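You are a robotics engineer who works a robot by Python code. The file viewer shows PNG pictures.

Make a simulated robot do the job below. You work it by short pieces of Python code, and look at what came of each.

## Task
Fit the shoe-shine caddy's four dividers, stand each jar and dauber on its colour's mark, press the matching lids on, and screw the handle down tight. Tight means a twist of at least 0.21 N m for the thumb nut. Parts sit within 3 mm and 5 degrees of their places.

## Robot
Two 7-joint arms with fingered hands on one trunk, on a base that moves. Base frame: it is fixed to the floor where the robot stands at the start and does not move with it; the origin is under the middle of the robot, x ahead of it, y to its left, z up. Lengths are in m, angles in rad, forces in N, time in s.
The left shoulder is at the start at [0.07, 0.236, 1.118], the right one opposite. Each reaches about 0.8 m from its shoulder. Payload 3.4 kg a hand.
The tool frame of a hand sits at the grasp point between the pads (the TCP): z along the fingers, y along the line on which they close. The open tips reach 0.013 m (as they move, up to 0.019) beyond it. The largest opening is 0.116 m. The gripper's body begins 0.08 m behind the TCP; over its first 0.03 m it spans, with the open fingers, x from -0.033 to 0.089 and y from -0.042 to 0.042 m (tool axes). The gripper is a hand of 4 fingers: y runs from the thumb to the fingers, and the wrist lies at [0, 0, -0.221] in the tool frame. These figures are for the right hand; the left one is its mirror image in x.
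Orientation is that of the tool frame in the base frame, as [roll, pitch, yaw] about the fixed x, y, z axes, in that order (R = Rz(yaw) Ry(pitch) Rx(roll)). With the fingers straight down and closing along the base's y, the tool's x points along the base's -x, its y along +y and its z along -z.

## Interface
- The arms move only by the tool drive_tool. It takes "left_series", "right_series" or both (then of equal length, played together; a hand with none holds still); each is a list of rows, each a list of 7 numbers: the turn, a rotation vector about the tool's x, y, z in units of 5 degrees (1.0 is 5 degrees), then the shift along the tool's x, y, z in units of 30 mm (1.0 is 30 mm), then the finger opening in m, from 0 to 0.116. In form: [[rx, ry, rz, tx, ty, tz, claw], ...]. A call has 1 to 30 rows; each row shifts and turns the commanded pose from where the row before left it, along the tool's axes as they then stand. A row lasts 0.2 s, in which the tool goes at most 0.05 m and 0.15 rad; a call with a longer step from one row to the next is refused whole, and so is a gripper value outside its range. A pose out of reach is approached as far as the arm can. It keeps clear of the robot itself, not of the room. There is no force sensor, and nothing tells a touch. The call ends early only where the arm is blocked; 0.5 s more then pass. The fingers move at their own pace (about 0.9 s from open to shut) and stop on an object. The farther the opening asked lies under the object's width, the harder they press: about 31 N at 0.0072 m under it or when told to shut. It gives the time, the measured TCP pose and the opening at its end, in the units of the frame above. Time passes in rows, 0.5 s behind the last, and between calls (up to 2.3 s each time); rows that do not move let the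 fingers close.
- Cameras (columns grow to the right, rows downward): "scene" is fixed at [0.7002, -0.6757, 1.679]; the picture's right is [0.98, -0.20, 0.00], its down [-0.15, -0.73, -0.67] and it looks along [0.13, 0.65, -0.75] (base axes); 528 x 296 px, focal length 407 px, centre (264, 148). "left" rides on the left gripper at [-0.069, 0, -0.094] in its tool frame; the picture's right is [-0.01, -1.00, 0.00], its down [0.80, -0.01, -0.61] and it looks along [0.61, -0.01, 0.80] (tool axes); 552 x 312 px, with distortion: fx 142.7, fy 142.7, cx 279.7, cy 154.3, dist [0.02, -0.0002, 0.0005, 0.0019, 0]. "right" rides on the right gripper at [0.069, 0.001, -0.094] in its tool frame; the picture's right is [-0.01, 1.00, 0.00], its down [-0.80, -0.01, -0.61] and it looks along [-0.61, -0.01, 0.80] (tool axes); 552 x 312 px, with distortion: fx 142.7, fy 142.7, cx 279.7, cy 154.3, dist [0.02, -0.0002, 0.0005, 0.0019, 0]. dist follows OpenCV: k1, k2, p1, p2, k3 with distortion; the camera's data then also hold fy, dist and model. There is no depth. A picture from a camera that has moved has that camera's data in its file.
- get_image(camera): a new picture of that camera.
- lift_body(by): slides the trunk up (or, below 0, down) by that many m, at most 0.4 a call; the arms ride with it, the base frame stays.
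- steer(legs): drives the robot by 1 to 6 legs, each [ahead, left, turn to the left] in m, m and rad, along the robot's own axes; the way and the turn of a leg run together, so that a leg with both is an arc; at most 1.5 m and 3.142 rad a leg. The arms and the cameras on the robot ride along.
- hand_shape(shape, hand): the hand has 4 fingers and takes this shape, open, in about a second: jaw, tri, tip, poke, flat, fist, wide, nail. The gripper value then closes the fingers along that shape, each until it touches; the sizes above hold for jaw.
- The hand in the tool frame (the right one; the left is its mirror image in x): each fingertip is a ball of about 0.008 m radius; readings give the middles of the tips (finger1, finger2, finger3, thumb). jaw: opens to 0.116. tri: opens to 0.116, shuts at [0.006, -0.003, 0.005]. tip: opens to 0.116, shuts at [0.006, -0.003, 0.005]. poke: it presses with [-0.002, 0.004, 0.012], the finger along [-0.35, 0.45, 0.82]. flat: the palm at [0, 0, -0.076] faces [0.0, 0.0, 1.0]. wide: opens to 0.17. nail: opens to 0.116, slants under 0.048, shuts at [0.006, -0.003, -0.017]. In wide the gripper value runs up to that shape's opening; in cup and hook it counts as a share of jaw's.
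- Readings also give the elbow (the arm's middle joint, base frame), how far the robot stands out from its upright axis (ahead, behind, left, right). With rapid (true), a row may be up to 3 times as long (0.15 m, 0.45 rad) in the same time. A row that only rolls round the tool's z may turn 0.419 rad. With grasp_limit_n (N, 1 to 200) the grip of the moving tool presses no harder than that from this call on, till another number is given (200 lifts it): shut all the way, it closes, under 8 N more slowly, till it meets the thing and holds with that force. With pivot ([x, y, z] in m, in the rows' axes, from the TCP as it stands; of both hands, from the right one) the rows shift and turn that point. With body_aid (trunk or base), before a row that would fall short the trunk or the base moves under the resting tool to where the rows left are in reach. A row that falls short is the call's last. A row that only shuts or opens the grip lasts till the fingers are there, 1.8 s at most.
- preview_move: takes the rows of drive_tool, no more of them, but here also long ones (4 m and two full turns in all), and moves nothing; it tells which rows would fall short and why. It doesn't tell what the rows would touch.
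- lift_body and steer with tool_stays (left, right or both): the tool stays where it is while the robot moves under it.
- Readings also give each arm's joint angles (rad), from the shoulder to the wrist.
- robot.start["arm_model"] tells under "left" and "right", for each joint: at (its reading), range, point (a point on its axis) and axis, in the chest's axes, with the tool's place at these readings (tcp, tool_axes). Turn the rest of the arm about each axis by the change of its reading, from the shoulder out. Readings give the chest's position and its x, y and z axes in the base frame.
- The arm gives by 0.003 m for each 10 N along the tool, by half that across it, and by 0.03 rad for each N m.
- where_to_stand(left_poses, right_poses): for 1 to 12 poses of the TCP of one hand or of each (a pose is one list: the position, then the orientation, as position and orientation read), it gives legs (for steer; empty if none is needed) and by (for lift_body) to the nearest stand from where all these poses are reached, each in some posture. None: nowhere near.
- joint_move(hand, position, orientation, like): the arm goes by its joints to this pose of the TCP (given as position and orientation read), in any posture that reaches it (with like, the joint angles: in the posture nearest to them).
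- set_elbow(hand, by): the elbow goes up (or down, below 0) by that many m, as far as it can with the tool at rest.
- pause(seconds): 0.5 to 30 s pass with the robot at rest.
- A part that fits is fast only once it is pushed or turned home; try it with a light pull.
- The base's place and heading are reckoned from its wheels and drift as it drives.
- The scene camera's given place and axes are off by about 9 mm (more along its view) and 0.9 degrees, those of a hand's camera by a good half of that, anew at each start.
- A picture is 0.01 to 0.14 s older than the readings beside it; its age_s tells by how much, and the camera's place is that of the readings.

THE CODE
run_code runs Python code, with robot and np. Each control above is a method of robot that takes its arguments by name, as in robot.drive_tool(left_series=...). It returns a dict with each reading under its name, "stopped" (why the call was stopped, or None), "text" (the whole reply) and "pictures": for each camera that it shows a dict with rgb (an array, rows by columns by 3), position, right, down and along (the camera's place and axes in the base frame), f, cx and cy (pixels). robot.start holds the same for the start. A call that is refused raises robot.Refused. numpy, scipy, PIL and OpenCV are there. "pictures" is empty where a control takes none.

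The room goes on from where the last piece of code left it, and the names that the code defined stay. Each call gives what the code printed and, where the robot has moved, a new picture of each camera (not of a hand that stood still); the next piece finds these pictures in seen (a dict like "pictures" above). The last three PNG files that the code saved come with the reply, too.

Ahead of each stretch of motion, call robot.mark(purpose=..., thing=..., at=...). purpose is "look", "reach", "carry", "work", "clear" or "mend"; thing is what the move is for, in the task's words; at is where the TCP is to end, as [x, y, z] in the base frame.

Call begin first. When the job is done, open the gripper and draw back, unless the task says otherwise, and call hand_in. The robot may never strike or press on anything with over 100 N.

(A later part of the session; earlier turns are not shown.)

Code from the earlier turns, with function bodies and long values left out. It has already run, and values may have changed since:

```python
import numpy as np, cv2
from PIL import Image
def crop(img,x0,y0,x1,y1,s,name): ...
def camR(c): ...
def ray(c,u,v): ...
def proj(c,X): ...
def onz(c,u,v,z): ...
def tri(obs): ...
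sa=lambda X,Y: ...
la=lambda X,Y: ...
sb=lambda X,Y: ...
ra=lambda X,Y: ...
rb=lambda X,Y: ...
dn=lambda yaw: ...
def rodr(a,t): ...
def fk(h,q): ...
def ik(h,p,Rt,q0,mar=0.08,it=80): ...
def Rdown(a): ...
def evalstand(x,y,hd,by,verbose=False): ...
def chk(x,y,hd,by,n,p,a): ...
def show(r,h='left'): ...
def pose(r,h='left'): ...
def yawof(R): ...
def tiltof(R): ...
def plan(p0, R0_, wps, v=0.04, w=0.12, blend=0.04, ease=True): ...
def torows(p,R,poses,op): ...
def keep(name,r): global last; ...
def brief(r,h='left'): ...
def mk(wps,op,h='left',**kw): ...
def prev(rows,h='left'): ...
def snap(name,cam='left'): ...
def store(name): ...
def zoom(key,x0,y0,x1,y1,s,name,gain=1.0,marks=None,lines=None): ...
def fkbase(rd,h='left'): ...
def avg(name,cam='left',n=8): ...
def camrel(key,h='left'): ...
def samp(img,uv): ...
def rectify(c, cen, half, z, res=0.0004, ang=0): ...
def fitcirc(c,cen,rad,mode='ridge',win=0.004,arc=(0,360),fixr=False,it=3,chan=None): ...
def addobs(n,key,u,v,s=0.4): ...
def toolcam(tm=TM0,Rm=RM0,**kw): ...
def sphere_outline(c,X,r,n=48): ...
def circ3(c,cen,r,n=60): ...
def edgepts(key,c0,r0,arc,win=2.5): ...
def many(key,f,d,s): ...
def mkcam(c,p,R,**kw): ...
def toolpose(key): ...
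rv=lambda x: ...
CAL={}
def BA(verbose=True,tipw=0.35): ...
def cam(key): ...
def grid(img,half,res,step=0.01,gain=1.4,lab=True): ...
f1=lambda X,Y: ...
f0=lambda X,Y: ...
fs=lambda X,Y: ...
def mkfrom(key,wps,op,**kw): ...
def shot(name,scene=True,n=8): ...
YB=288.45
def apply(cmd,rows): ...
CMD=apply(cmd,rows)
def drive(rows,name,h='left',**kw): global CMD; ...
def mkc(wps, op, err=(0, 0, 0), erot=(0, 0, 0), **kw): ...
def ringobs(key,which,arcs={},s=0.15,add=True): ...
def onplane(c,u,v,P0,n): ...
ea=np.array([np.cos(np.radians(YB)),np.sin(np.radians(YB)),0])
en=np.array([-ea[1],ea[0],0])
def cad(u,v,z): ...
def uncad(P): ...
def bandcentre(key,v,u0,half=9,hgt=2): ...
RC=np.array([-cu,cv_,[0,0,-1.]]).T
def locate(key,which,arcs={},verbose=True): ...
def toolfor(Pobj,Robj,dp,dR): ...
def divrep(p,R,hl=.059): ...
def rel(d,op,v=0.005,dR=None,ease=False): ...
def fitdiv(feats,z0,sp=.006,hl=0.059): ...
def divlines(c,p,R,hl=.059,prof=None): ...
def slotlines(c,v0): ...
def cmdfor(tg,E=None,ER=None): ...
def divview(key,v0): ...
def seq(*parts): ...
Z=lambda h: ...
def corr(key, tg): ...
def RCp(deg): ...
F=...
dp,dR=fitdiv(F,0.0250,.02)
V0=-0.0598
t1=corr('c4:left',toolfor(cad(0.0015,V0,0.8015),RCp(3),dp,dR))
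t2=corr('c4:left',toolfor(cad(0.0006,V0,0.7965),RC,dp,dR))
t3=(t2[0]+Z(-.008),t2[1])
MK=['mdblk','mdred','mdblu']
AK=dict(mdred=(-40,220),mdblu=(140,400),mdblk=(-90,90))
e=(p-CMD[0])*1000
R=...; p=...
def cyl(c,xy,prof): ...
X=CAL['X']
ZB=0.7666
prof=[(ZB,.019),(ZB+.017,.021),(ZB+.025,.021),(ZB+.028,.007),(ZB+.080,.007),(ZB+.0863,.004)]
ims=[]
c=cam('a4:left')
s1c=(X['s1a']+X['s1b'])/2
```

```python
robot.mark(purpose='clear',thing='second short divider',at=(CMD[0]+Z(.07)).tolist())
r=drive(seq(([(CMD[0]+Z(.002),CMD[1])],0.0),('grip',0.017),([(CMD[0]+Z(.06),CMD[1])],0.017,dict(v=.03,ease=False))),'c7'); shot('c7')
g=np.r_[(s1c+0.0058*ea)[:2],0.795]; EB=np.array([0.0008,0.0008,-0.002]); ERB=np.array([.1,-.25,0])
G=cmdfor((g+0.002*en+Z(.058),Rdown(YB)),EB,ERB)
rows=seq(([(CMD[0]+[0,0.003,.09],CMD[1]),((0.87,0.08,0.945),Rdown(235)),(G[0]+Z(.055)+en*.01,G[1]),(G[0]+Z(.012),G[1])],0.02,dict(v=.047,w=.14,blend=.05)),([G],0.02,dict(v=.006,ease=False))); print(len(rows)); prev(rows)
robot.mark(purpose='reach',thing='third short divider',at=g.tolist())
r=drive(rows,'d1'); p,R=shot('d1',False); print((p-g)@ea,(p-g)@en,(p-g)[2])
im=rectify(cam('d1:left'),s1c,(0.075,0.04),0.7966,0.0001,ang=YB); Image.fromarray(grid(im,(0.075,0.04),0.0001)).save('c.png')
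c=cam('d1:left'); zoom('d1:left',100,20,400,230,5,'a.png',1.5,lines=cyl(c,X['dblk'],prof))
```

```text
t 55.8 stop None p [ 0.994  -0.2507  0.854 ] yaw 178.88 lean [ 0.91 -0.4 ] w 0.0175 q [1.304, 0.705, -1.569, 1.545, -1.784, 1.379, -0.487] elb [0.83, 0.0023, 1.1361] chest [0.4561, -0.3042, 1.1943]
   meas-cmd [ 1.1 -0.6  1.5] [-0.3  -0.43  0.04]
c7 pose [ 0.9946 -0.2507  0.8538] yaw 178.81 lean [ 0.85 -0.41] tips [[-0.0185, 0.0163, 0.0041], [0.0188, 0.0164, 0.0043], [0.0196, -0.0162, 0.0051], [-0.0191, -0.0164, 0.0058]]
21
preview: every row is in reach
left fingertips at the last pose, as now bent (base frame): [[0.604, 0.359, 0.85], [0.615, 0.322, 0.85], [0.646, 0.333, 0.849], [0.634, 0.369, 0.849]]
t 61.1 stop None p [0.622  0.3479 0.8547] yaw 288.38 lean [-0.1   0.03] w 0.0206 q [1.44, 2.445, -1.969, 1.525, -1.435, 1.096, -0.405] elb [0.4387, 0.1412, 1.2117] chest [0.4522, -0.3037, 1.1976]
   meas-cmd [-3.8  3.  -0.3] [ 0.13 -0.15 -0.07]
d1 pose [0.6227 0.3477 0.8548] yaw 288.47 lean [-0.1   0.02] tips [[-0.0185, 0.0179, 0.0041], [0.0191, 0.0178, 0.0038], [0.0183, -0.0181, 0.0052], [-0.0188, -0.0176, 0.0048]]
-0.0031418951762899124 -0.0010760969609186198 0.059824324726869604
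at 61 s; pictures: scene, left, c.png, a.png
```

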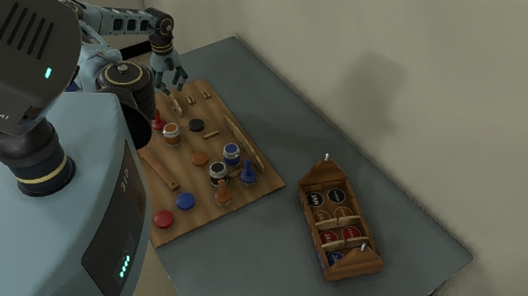

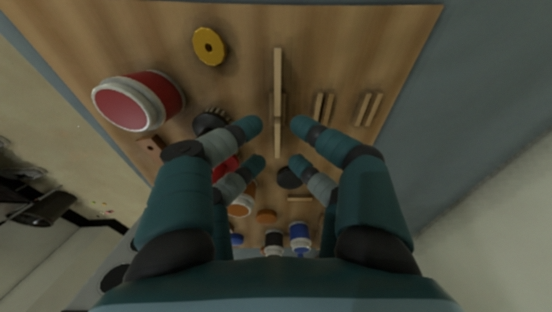

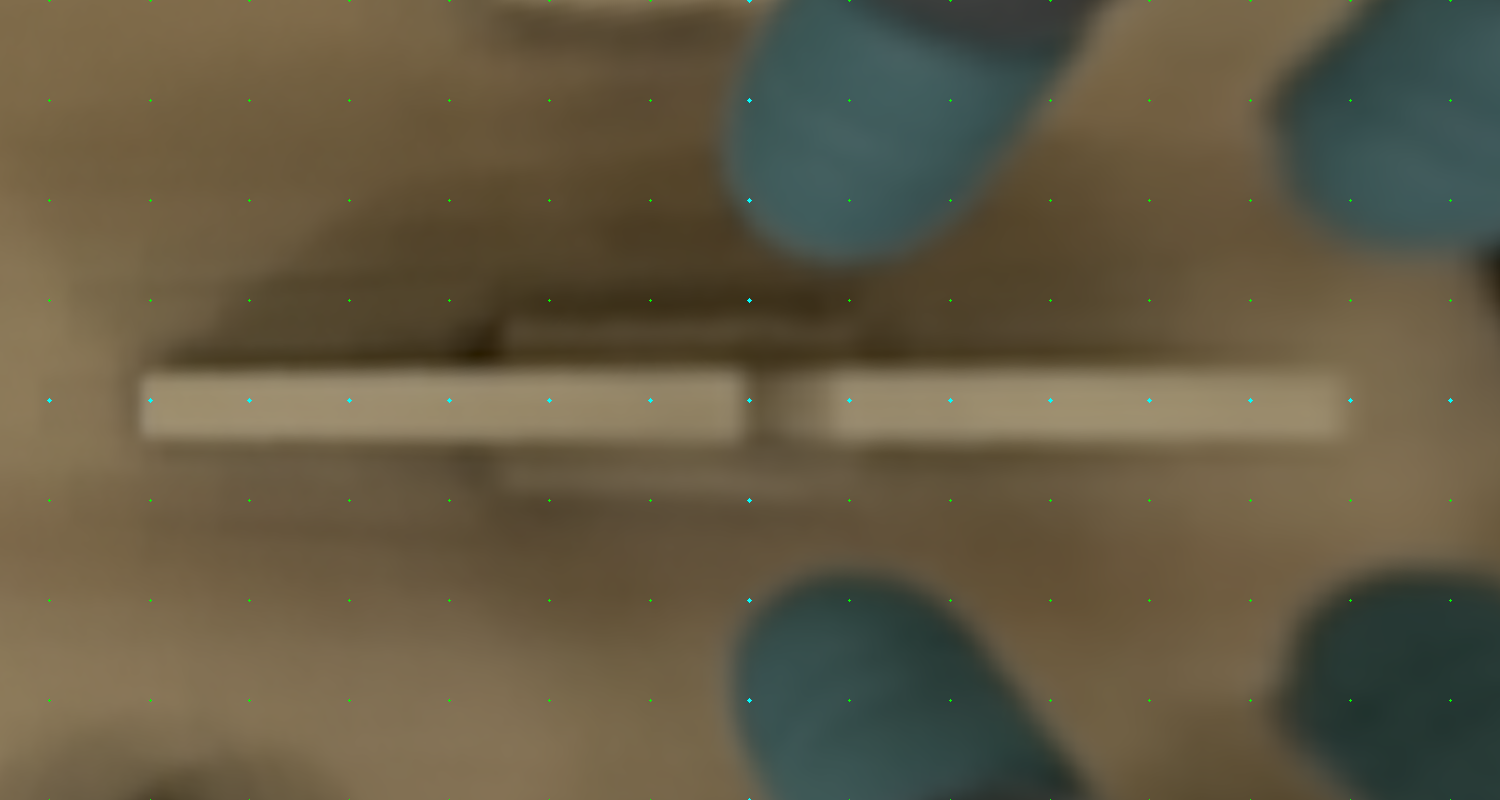

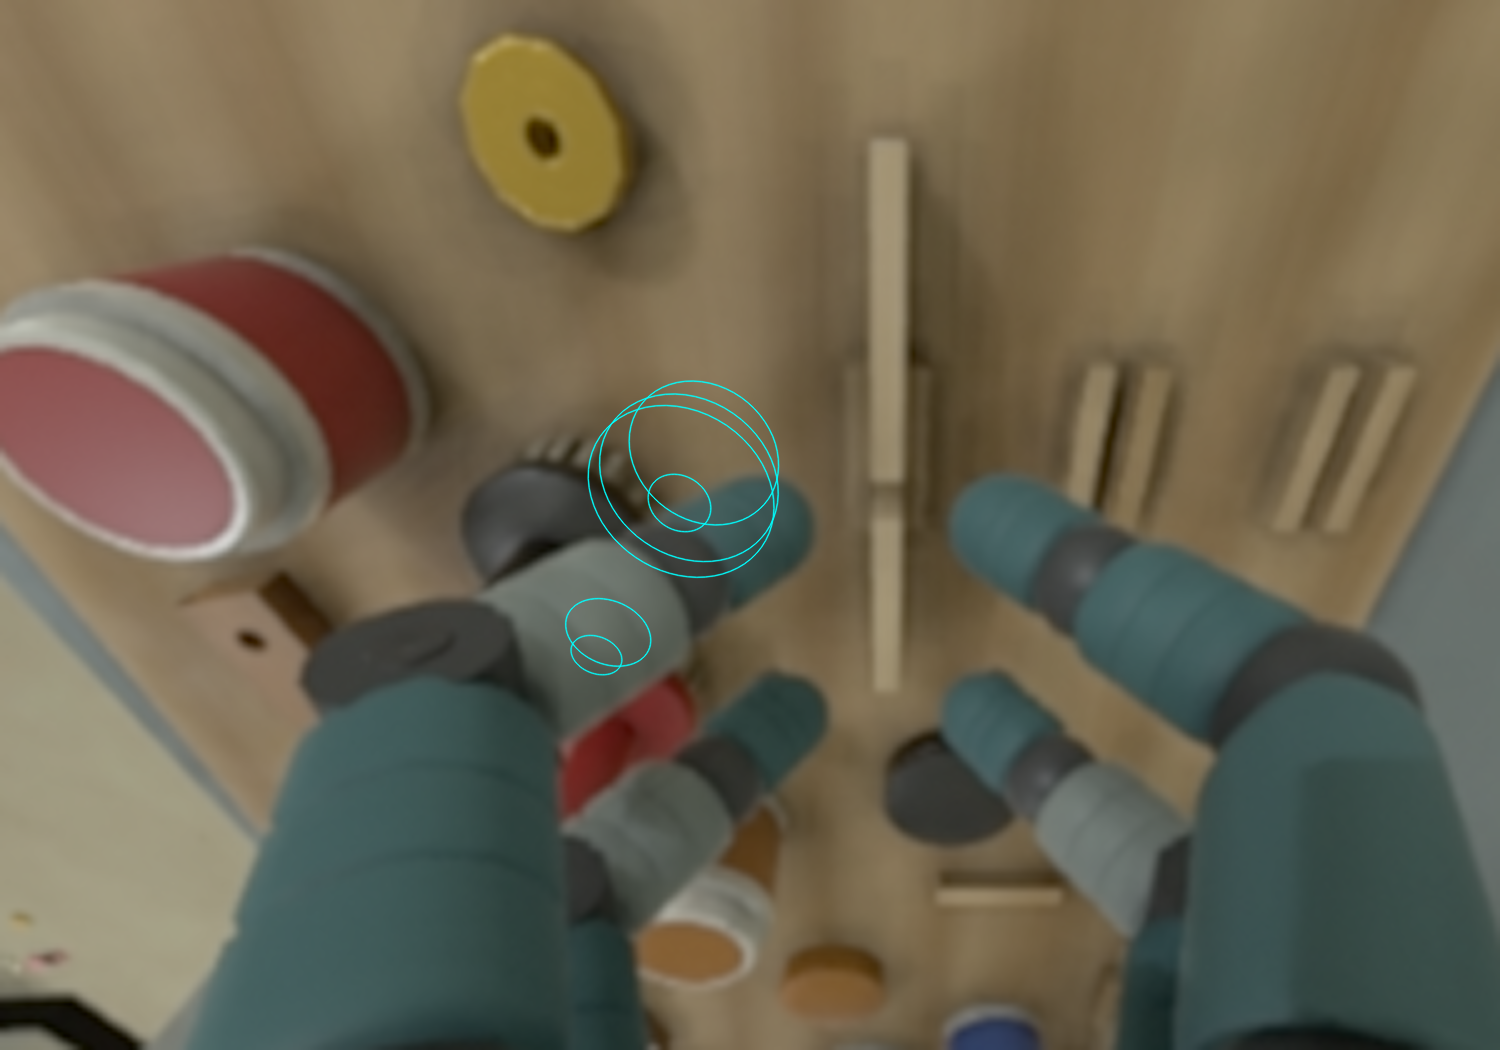

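```python
avg('d1','scene',10)
ims=[]
for key in ('b13:left','c3:left','c7:left'):
    c=cam(key); u,v=proj(c,np.r_[X['dblk'][:2],0.82])[0]; print(key,u,v); u=int(np.clip(u,30,520)); v=int(np.clip(v,30,282))
    ims.append(zoom(key,u-30,v-30,u+30,v+30,10,'a.png',1.6,lines=cyl(c,X['dblk'],prof)+cyl(c,X['dred'],prof)))
Image.fromarray(np.hstack(ims)).save('a.png')
ims=[zoom(k,135,50,205,140,8,'b.png',1.7,lines=cyl(cam(k),X['dblk'],prof)) for k in('c3:scene','c7:scene','d1:scene')]; Image.fromarray(np.hstack(ims)).save('b.png')
zoom('d1:left',170,90,280,200,12,'c.png',1.6,lines=cyl(cam('d1:left'),X['dred'],prof))
```

```text
b13:left 72.08248996102128 280.1818456792091
c3:left 35.91719323283593 291.3006962922843
c7:left 54.98300343239268 278.33030400410644
at 61 s; pictures: a.png, b.png, c.png
```

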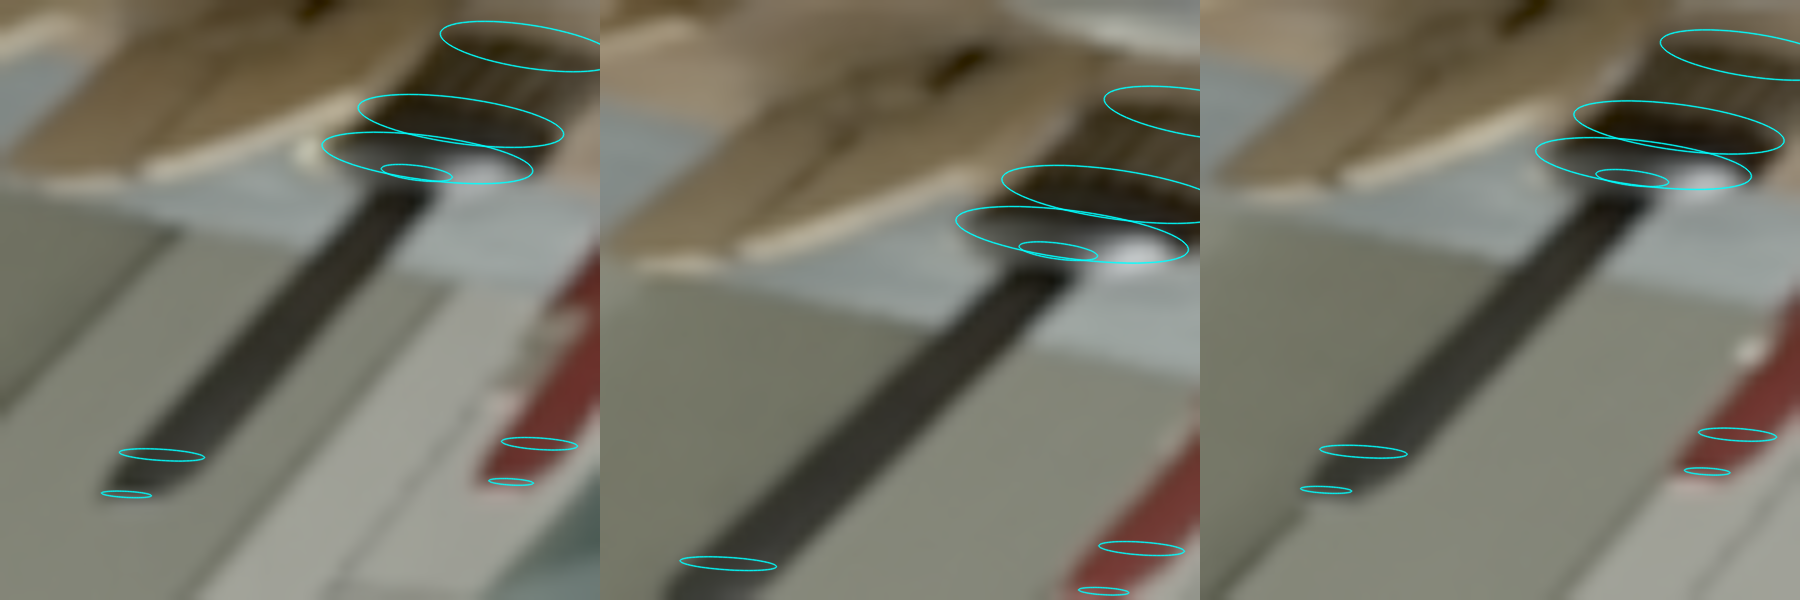

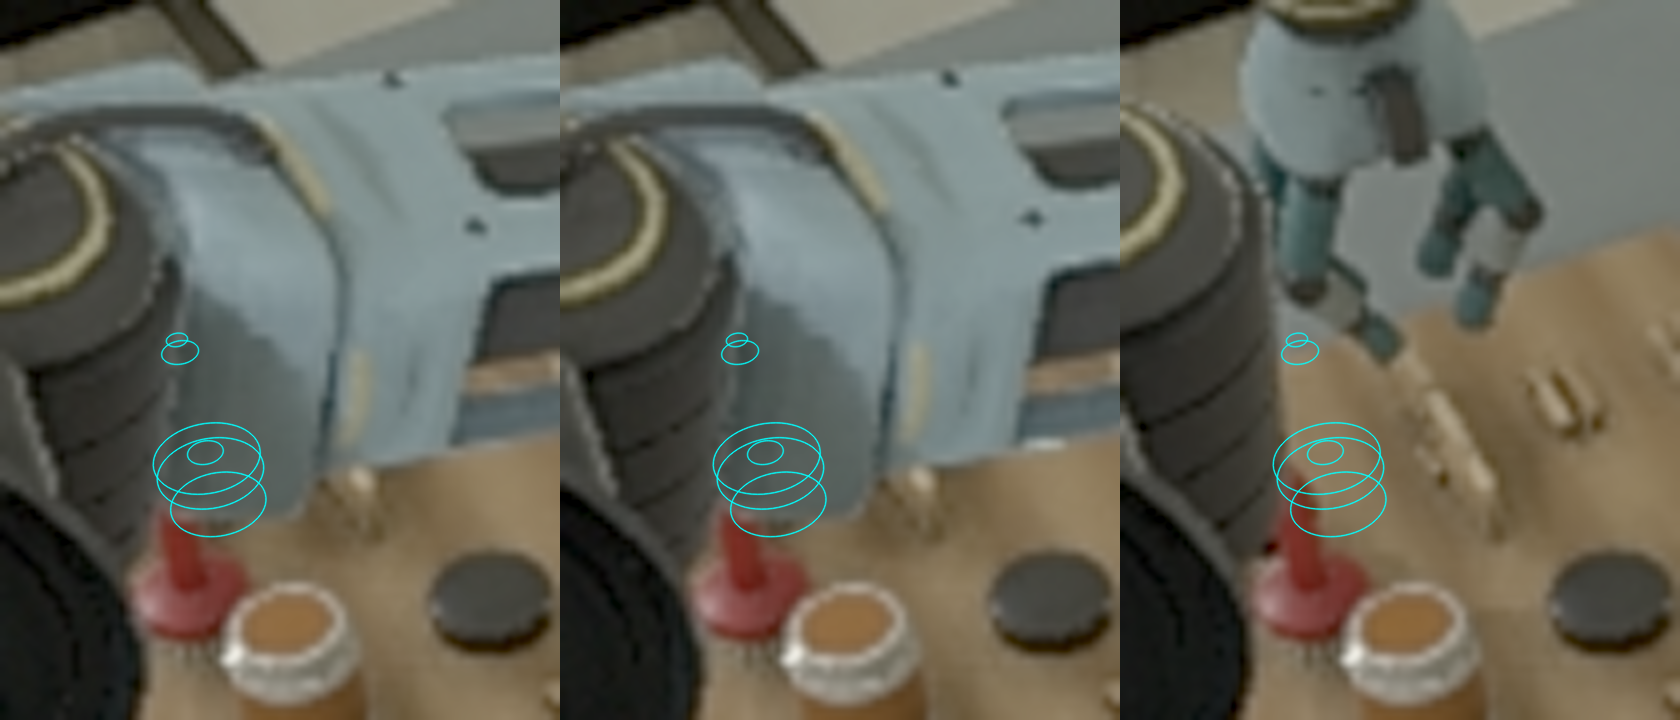

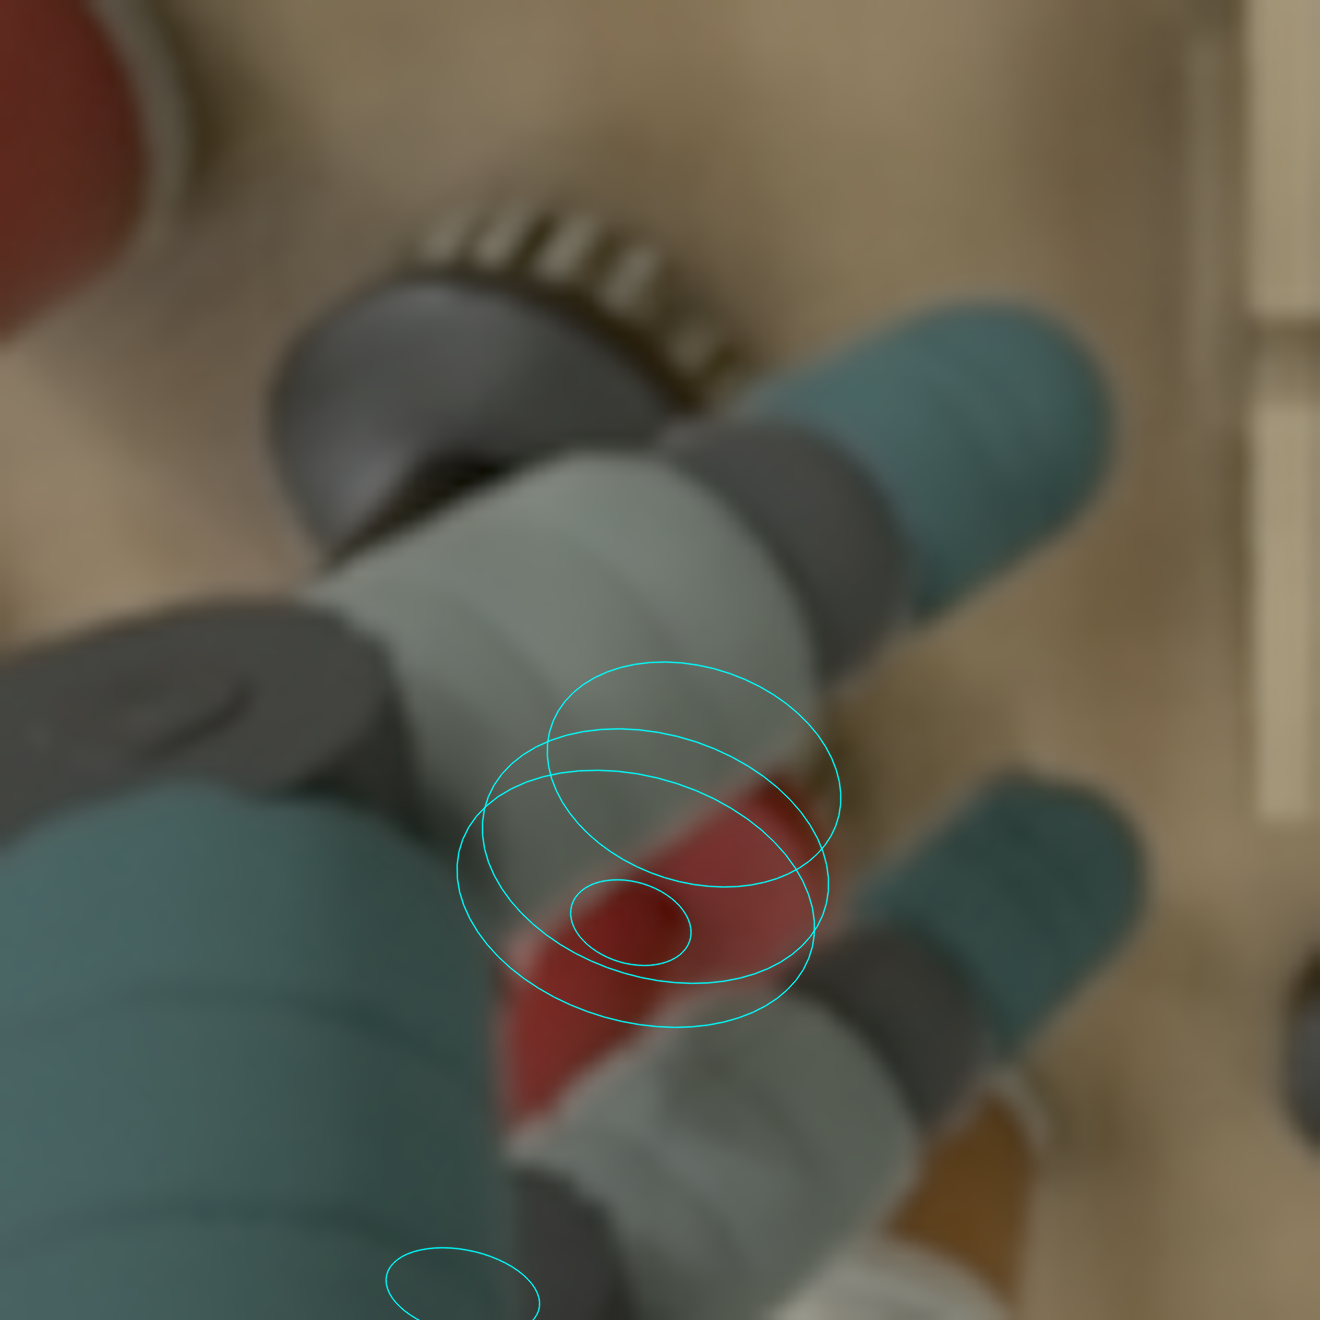

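```python
c=cam('d1:left'); cen,rad,e,k=fitcirc(c,onz(c,170+480/12,90+440/12,ZB+.0255),0.0212,'edge',win=0.003,arc=(60,250),fixr=True); print(cen,e,k,(cen-s1c)@ea,(cen-s1c)@en); DBLK=cen
g=np.r_[(s1c-0.0007*ea-0.0005*en)[:2],0.795]
G=corr('d1:left',(g,Rdown(YB)))
robot.mark(purpose='reach',thing='third short divider',at=g.tolist())
r=drive(seq(([(G[0]+Z(.04),G[1]),G],0.02,dict(v=.014,blend=.01))),'d2'); p,R=shot('d2',False); print((p-g)@ea,(p-g)@en,(p-g)[2])
im=rectify(cam('d2:left'),s1c,(0.075,0.03),0.7966,0.0001,ang=YB); Image.fromarray(grid(im,(0.075,0.03),0.0001)).save('c.png')
```

```text
[0.5523 0.3057 0.7921] 0.0003075824857515126 28 0.020208634567575327 -0.08110823331337788
t 62.8 stop None p [0.6244 0.3506 0.7931] yaw 288.38 lean [-0.07 -0.08] w 0.0206 q [1.576, 2.358, -2.168, 1.393, -1.456, 0.988, -0.429] elb [0.4566, 0.1549, 1.1793] chest [0.4535, -0.3038, 1.1954]
   meas-cmd [-0.9  2.4 -2.1] [ 0.04 -0.08 -0.05]
d2 pose [0.6244 0.351  0.7935] yaw 288.43 lean [-0.05 -0.06] tips [[-0.0185, 0.0179, 0.0041], [0.0191, 0.0178, 0.0038], [0.0183, -0.0181, 0.0052], [-0.0188, -0.0176, 0.0048]]
0.0007106000915715826 0.0020459223688447585 -0.0014851474864520098
at 63 s; pictures: scene, left, c.png
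```

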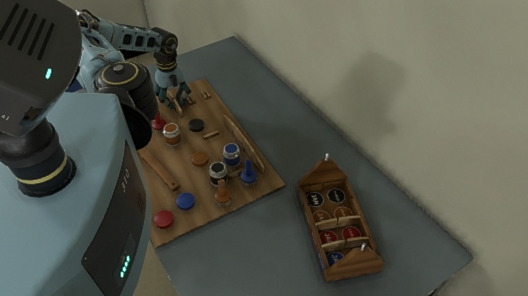

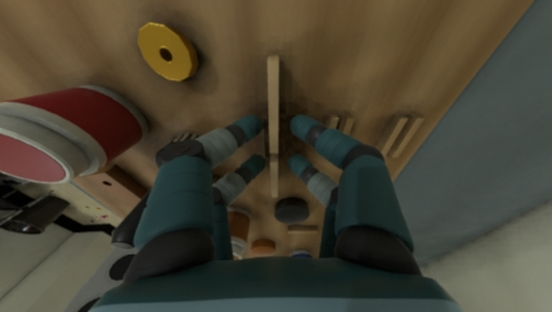

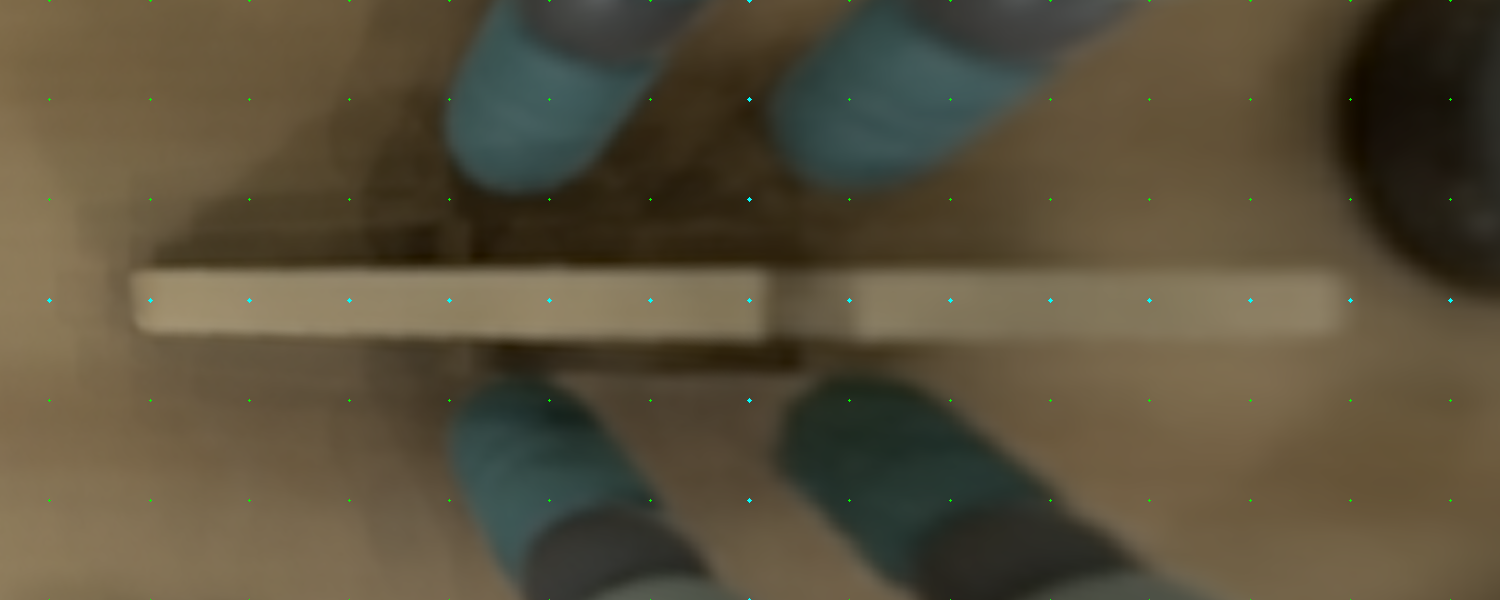

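```python
G=corr('d2:left',(g+0.0002*en,Rdown(YB)))
robot.mark(purpose='reach',thing='third short divider',at=g.tolist())
r=drive(seq(([G],0.016),('grip',0.0)),'d3'); shot('d3',False,4)
V0=0.0599; E0=np.array([0.0006,0.0020,0.0016])
tg=cmdfor(toolfor(cad(0.002,V0,0.814),RCp(3),np.array([-0.0008,-.0004,.026]),np.eye(3)))
rows=seq(([(CMD[0]+Z(.024),CMD[1])],0.0,dict(v=.012,ease=False)),
         ([(CMD[0]+Z(.14),CMD[1]),((0.87,0.09,0.98),Rdown(232)),(tg[0]+[-.005,0.005,.135],tg[1]),(tg[0]+Z(.085),tg[1])],0.0,dict(v=.045,w=.135,blend=.05)),([(tg[0]+Z(.016),tg[1])],0.0,dict(v=.024,ease=False)),([tg],0.0,dict(v=.006,ease=False))); print(len(rows))
robot.mark(purpose='carry',thing='third short divider',at=tg[0].tolist())
r=drive(rows,'d4'); shot('d4')
zoom('d4:left',100,0,460,260,4,'a.png',1.4)
MK=['mdblk','mdbr','mdblu']; AK=dict(mdblk=(-40,220),mdbr=(140,400),mdblu=(-110,110))
p,R=locate('d4:left',MK,AK); print((p-CMD[0])*1000)
divview('d4:left',V0)
```

```text
t 64.3 stop None p [0.6224 0.3485 0.7954] yaw 288.38 lean [-0.1   0.03] w 0.0015 q [1.567, 2.367, -2.159, 1.405, -1.457, 0.988, -0.428] elb [0.4556, 0.1524, 1.1812] chest [0.4537, -0.3037, 1.1954]
   meas-cmd [-0.9  0.2 -1.3] [ 0.08  0.01 -0.07]
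d3 pose [0.6231 0.3491 0.7951] yaw 288.43 lean [-0.07 -0.04] tips [[-0.0189, 0.0085, 0.0042], [0.0184, 0.0085, 0.0038], [0.0192, -0.0065, 0.0047], [-0.0198, -0.0053, 0.0031]]
28
t 71.0 stop None p [ 0.9949 -0.1297  0.8392] yaw 179.74 lean [3.21 0.19] w 0.0019 q [1.051, 1.03, -1.335, 1.686, -1.906, 1.353, -0.67] elb [0.7764, 0.0833, 1.1241] chest [0.4559, -0.3045, 1.1989]
   meas-cmd [ 1.2 -0.3  0.9] [ 0.1  -0.11  0.02]
d4 pose [ 0.9951 -0.1293  0.8392] yaw 179.76 lean [3.19 0.11] tips [[-0.0189, 0.0085, 0.0042], [0.0184, 0.0085, 0.0038], [0.0192, -0.0065, 0.0047], [-0.0188, -0.006, 0.0034]]
locate [-0.49  0.33  0.53] [-0.02 -0.    0.1 ] rms 0.28 3
[0.95   0.4173 1.3624]
[(63, [275.15, 9.7]), (68, [275.25, 9.7]), (120, [274.6, 9.0]), (152, [275.35, 9.7]), (168, [275.45, 8.3]), (188, [276.45, 7.1]), (194, [276.65, 6.5])]
at 71 s; pictures: scene, left, a.png, b.png
```

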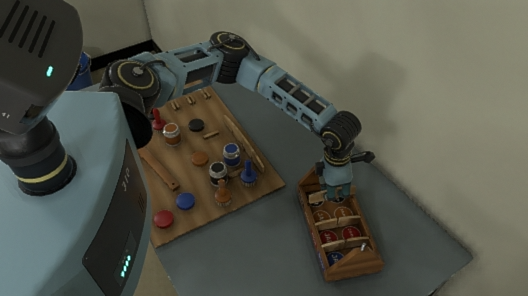

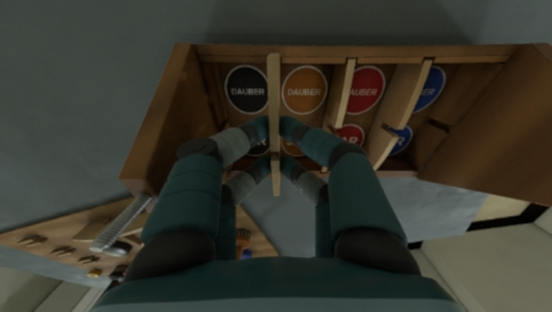

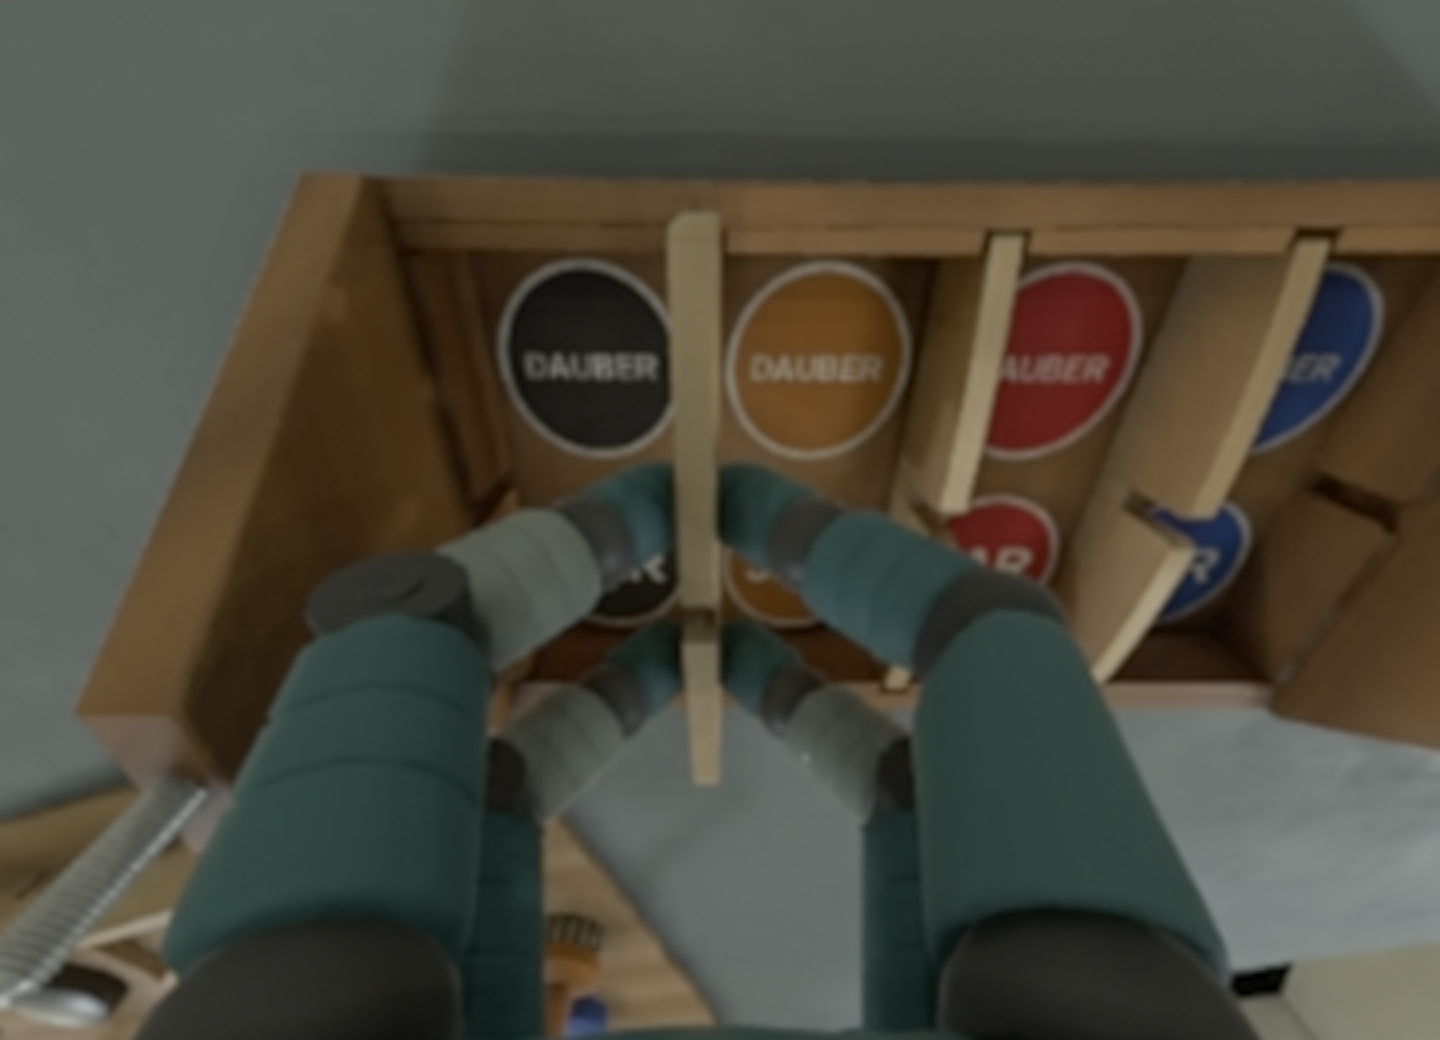

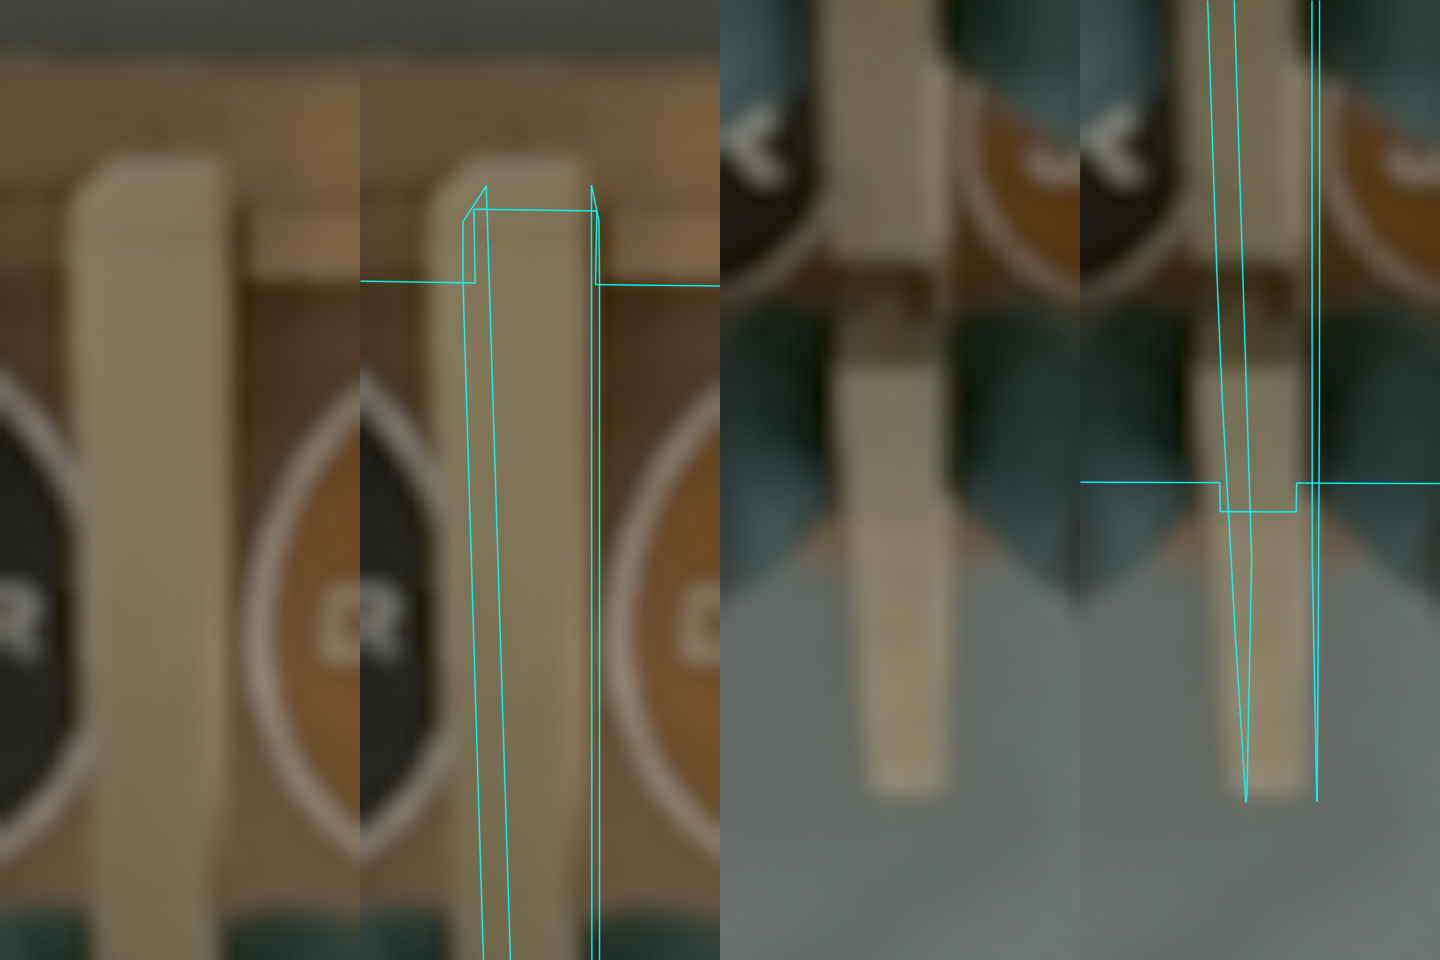

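```python
F=[((-.0039,.039),(274.5,151.8),(.25,.5)),((.0039,.039),(274.8,160.6),(.25,.6)),((.0585,.030),(276.3,196.5),(.25,.5)),((-.0572,.030),(272.5,60.3),(.25,1)),((-.059,.002),(275.0,52.9),(.3,.7))]
dp,dR=fitdiv(F,0.0262,.02); divrep(p,R)
t1=corr('d4:left',toolfor(cad(0.0018,V0,0.8075),RCp(3),dp,dR))
robot.mark(purpose='carry',thing='third short divider',at=t1[0].tolist())
r=drive(seq(([t1],0.0,dict(v=.004,w=.02,ease=False))),'d5'); shot('d5',False)
MK=['mdblk','mdbr','mdred']; AK=dict(mdblk=(-40,220),mdbr=(140,400),mdred=(180,360))
p,R=locate('d5:left',MK,AK); divrep(p,R); print((p-CMD[0])*1000)
divview('d5:left',V0)
```

```text
fit [-0.0025  0.0003  0.0265] [ 1.5422  0.561  -0.8702] [ 0.3  0.5  0.5 -0.8  0.4 -0.3  0.5 -0.4  0.   0.5 -0.3  0.6 -0.6 -0.3  0.2]
  div -0.059 0 [ 63.1  60.1 816.1]
  div 0.059 0 [-54.7  58.1 810.6]
  div 0 0 [  4.2  59.1 813.3]
  div 0 0.039 [  2.4  60.  852.3]
t 72.0 stop None p [ 0.9918 -0.1279  0.8331] yaw 178.82 lean [3.87 1.44] w 0.0019 q [1.044, 1.03, -1.349, 1.7, -1.937, 1.353, -0.661] elb [0.7731, 0.0838, 1.124] chest [0.4559, -0.3045, 1.1989]
   meas-cmd [0.7 1.3 0.7] [-0.07 -0.39  0.08]
d5 pose [ 0.9924 -0.1268  0.834 ] yaw 178.78 lean [3.8 1.4] tips [[-0.0189, 0.0085, 0.0042], [0.0184, 0.0085, 0.0038], [0.0192, -0.0065, 0.0047], [-0.0188, -0.006, 0.0038]]
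locate [-0.74 -0.    0.4 ] [-0.01 -0.    0.04] rms 0.27 3
  div -0.059 0 [ 60.4  61.7 811.4]
  div 0.059 0 [-57.4  61.8 804.8]
  div 0 0 [  1.5  61.8 808.1]
  div 0 0.039 [ -0.7  61.9 847. ]
[0.5826 2.3654 1.947 ]
[(63, [275.2, 10.0]), (68, [275.2, 9.8]), (120, [274.6, 9.0]), (152, [275.75, 8.9]), (168, [275.45, 8.3]), (188, [276.45, 7.1]), (194, [276.6, 6.6])]
at 72 s; pictures: scene, left, b.png
```

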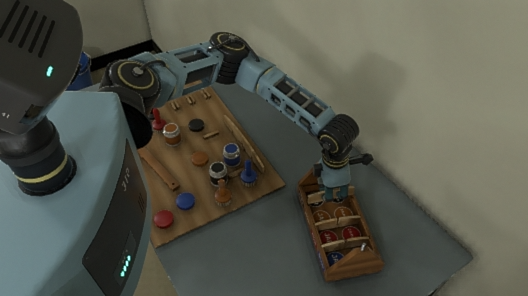

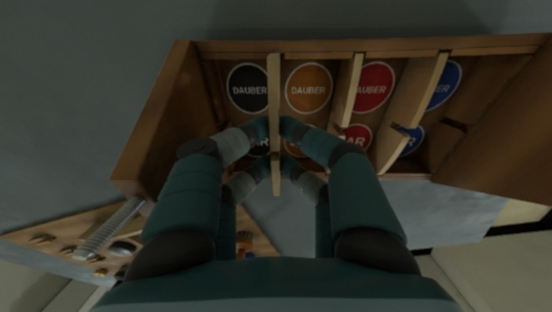

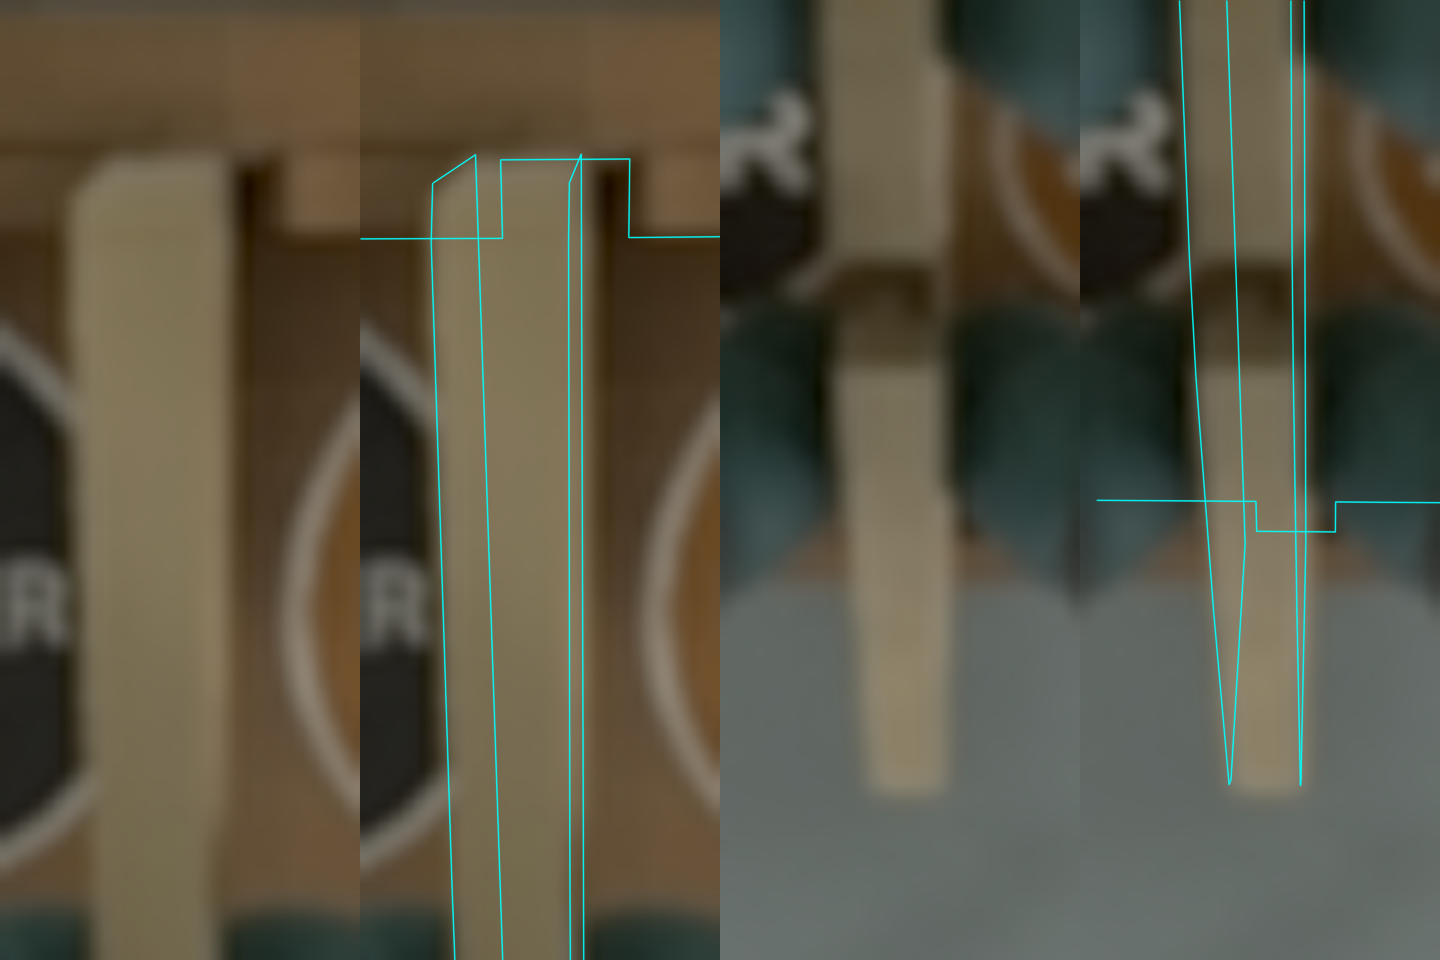

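```python
t1=corr('d5:left',toolfor(cad(0.0016,V0+0.0003,0.8055),RCp(3),dp,dR))
r=drive(seq(([t1],0.0,dict(v=.004,w=.02,ease=False))),'d6'); shot('d6',False)
p,R=locate('d6:left',MK,AK); divrep(p,R); print((p-CMD[0])*1000)
divview('d6:left',V0)
```

```text
t 72.8 stop None p [ 0.9918 -0.1291  0.8312] yaw 178.82 lean [3.75 1.45] w 0.0021 q [1.04, 1.025, -1.351, 1.698, -1.943, 1.349, -0.656] elb [0.7728, 0.085, 1.1221] chest [0.4559, -0.3045, 1.1989]
   meas-cmd [0.5 1.7 1.4] [-0.2  -0.5   0.02]
d6 pose [ 0.9922 -0.1291  0.8312] yaw 178.84 lean [3.76 1.43] tips [[-0.0197, 0.0083, 0.0043], [0.0184, 0.0085, 0.0038], [0.0192, -0.0065, 0.0047], [-0.0188, -0.006, 0.0038]]
locate [-1.13  0.48  0.59] [-0.01 -0.   -0.01] rms 0.38 3
  div -0.059 0 [ 59.9  59.9 808.8]
  div 0.059 0 [-58.   60.  802.2]
  div 0 0 [  1.   59.9 805.5]
  div 0 0.039 [ -1.2  60.  844.5]
[-0.1501  2.1319  1.9559]
[(63, [275.3, 10.0]), (68, [275.35, 10.1]), (120, [274.9, 9.6]), (152, [275.25, 10.1]), (168, [275.5, 8.4]), (188, [276.4, 7.0]), (194, [276.35, 6.3])]
at 73 s; pictures: scene, b.png
```

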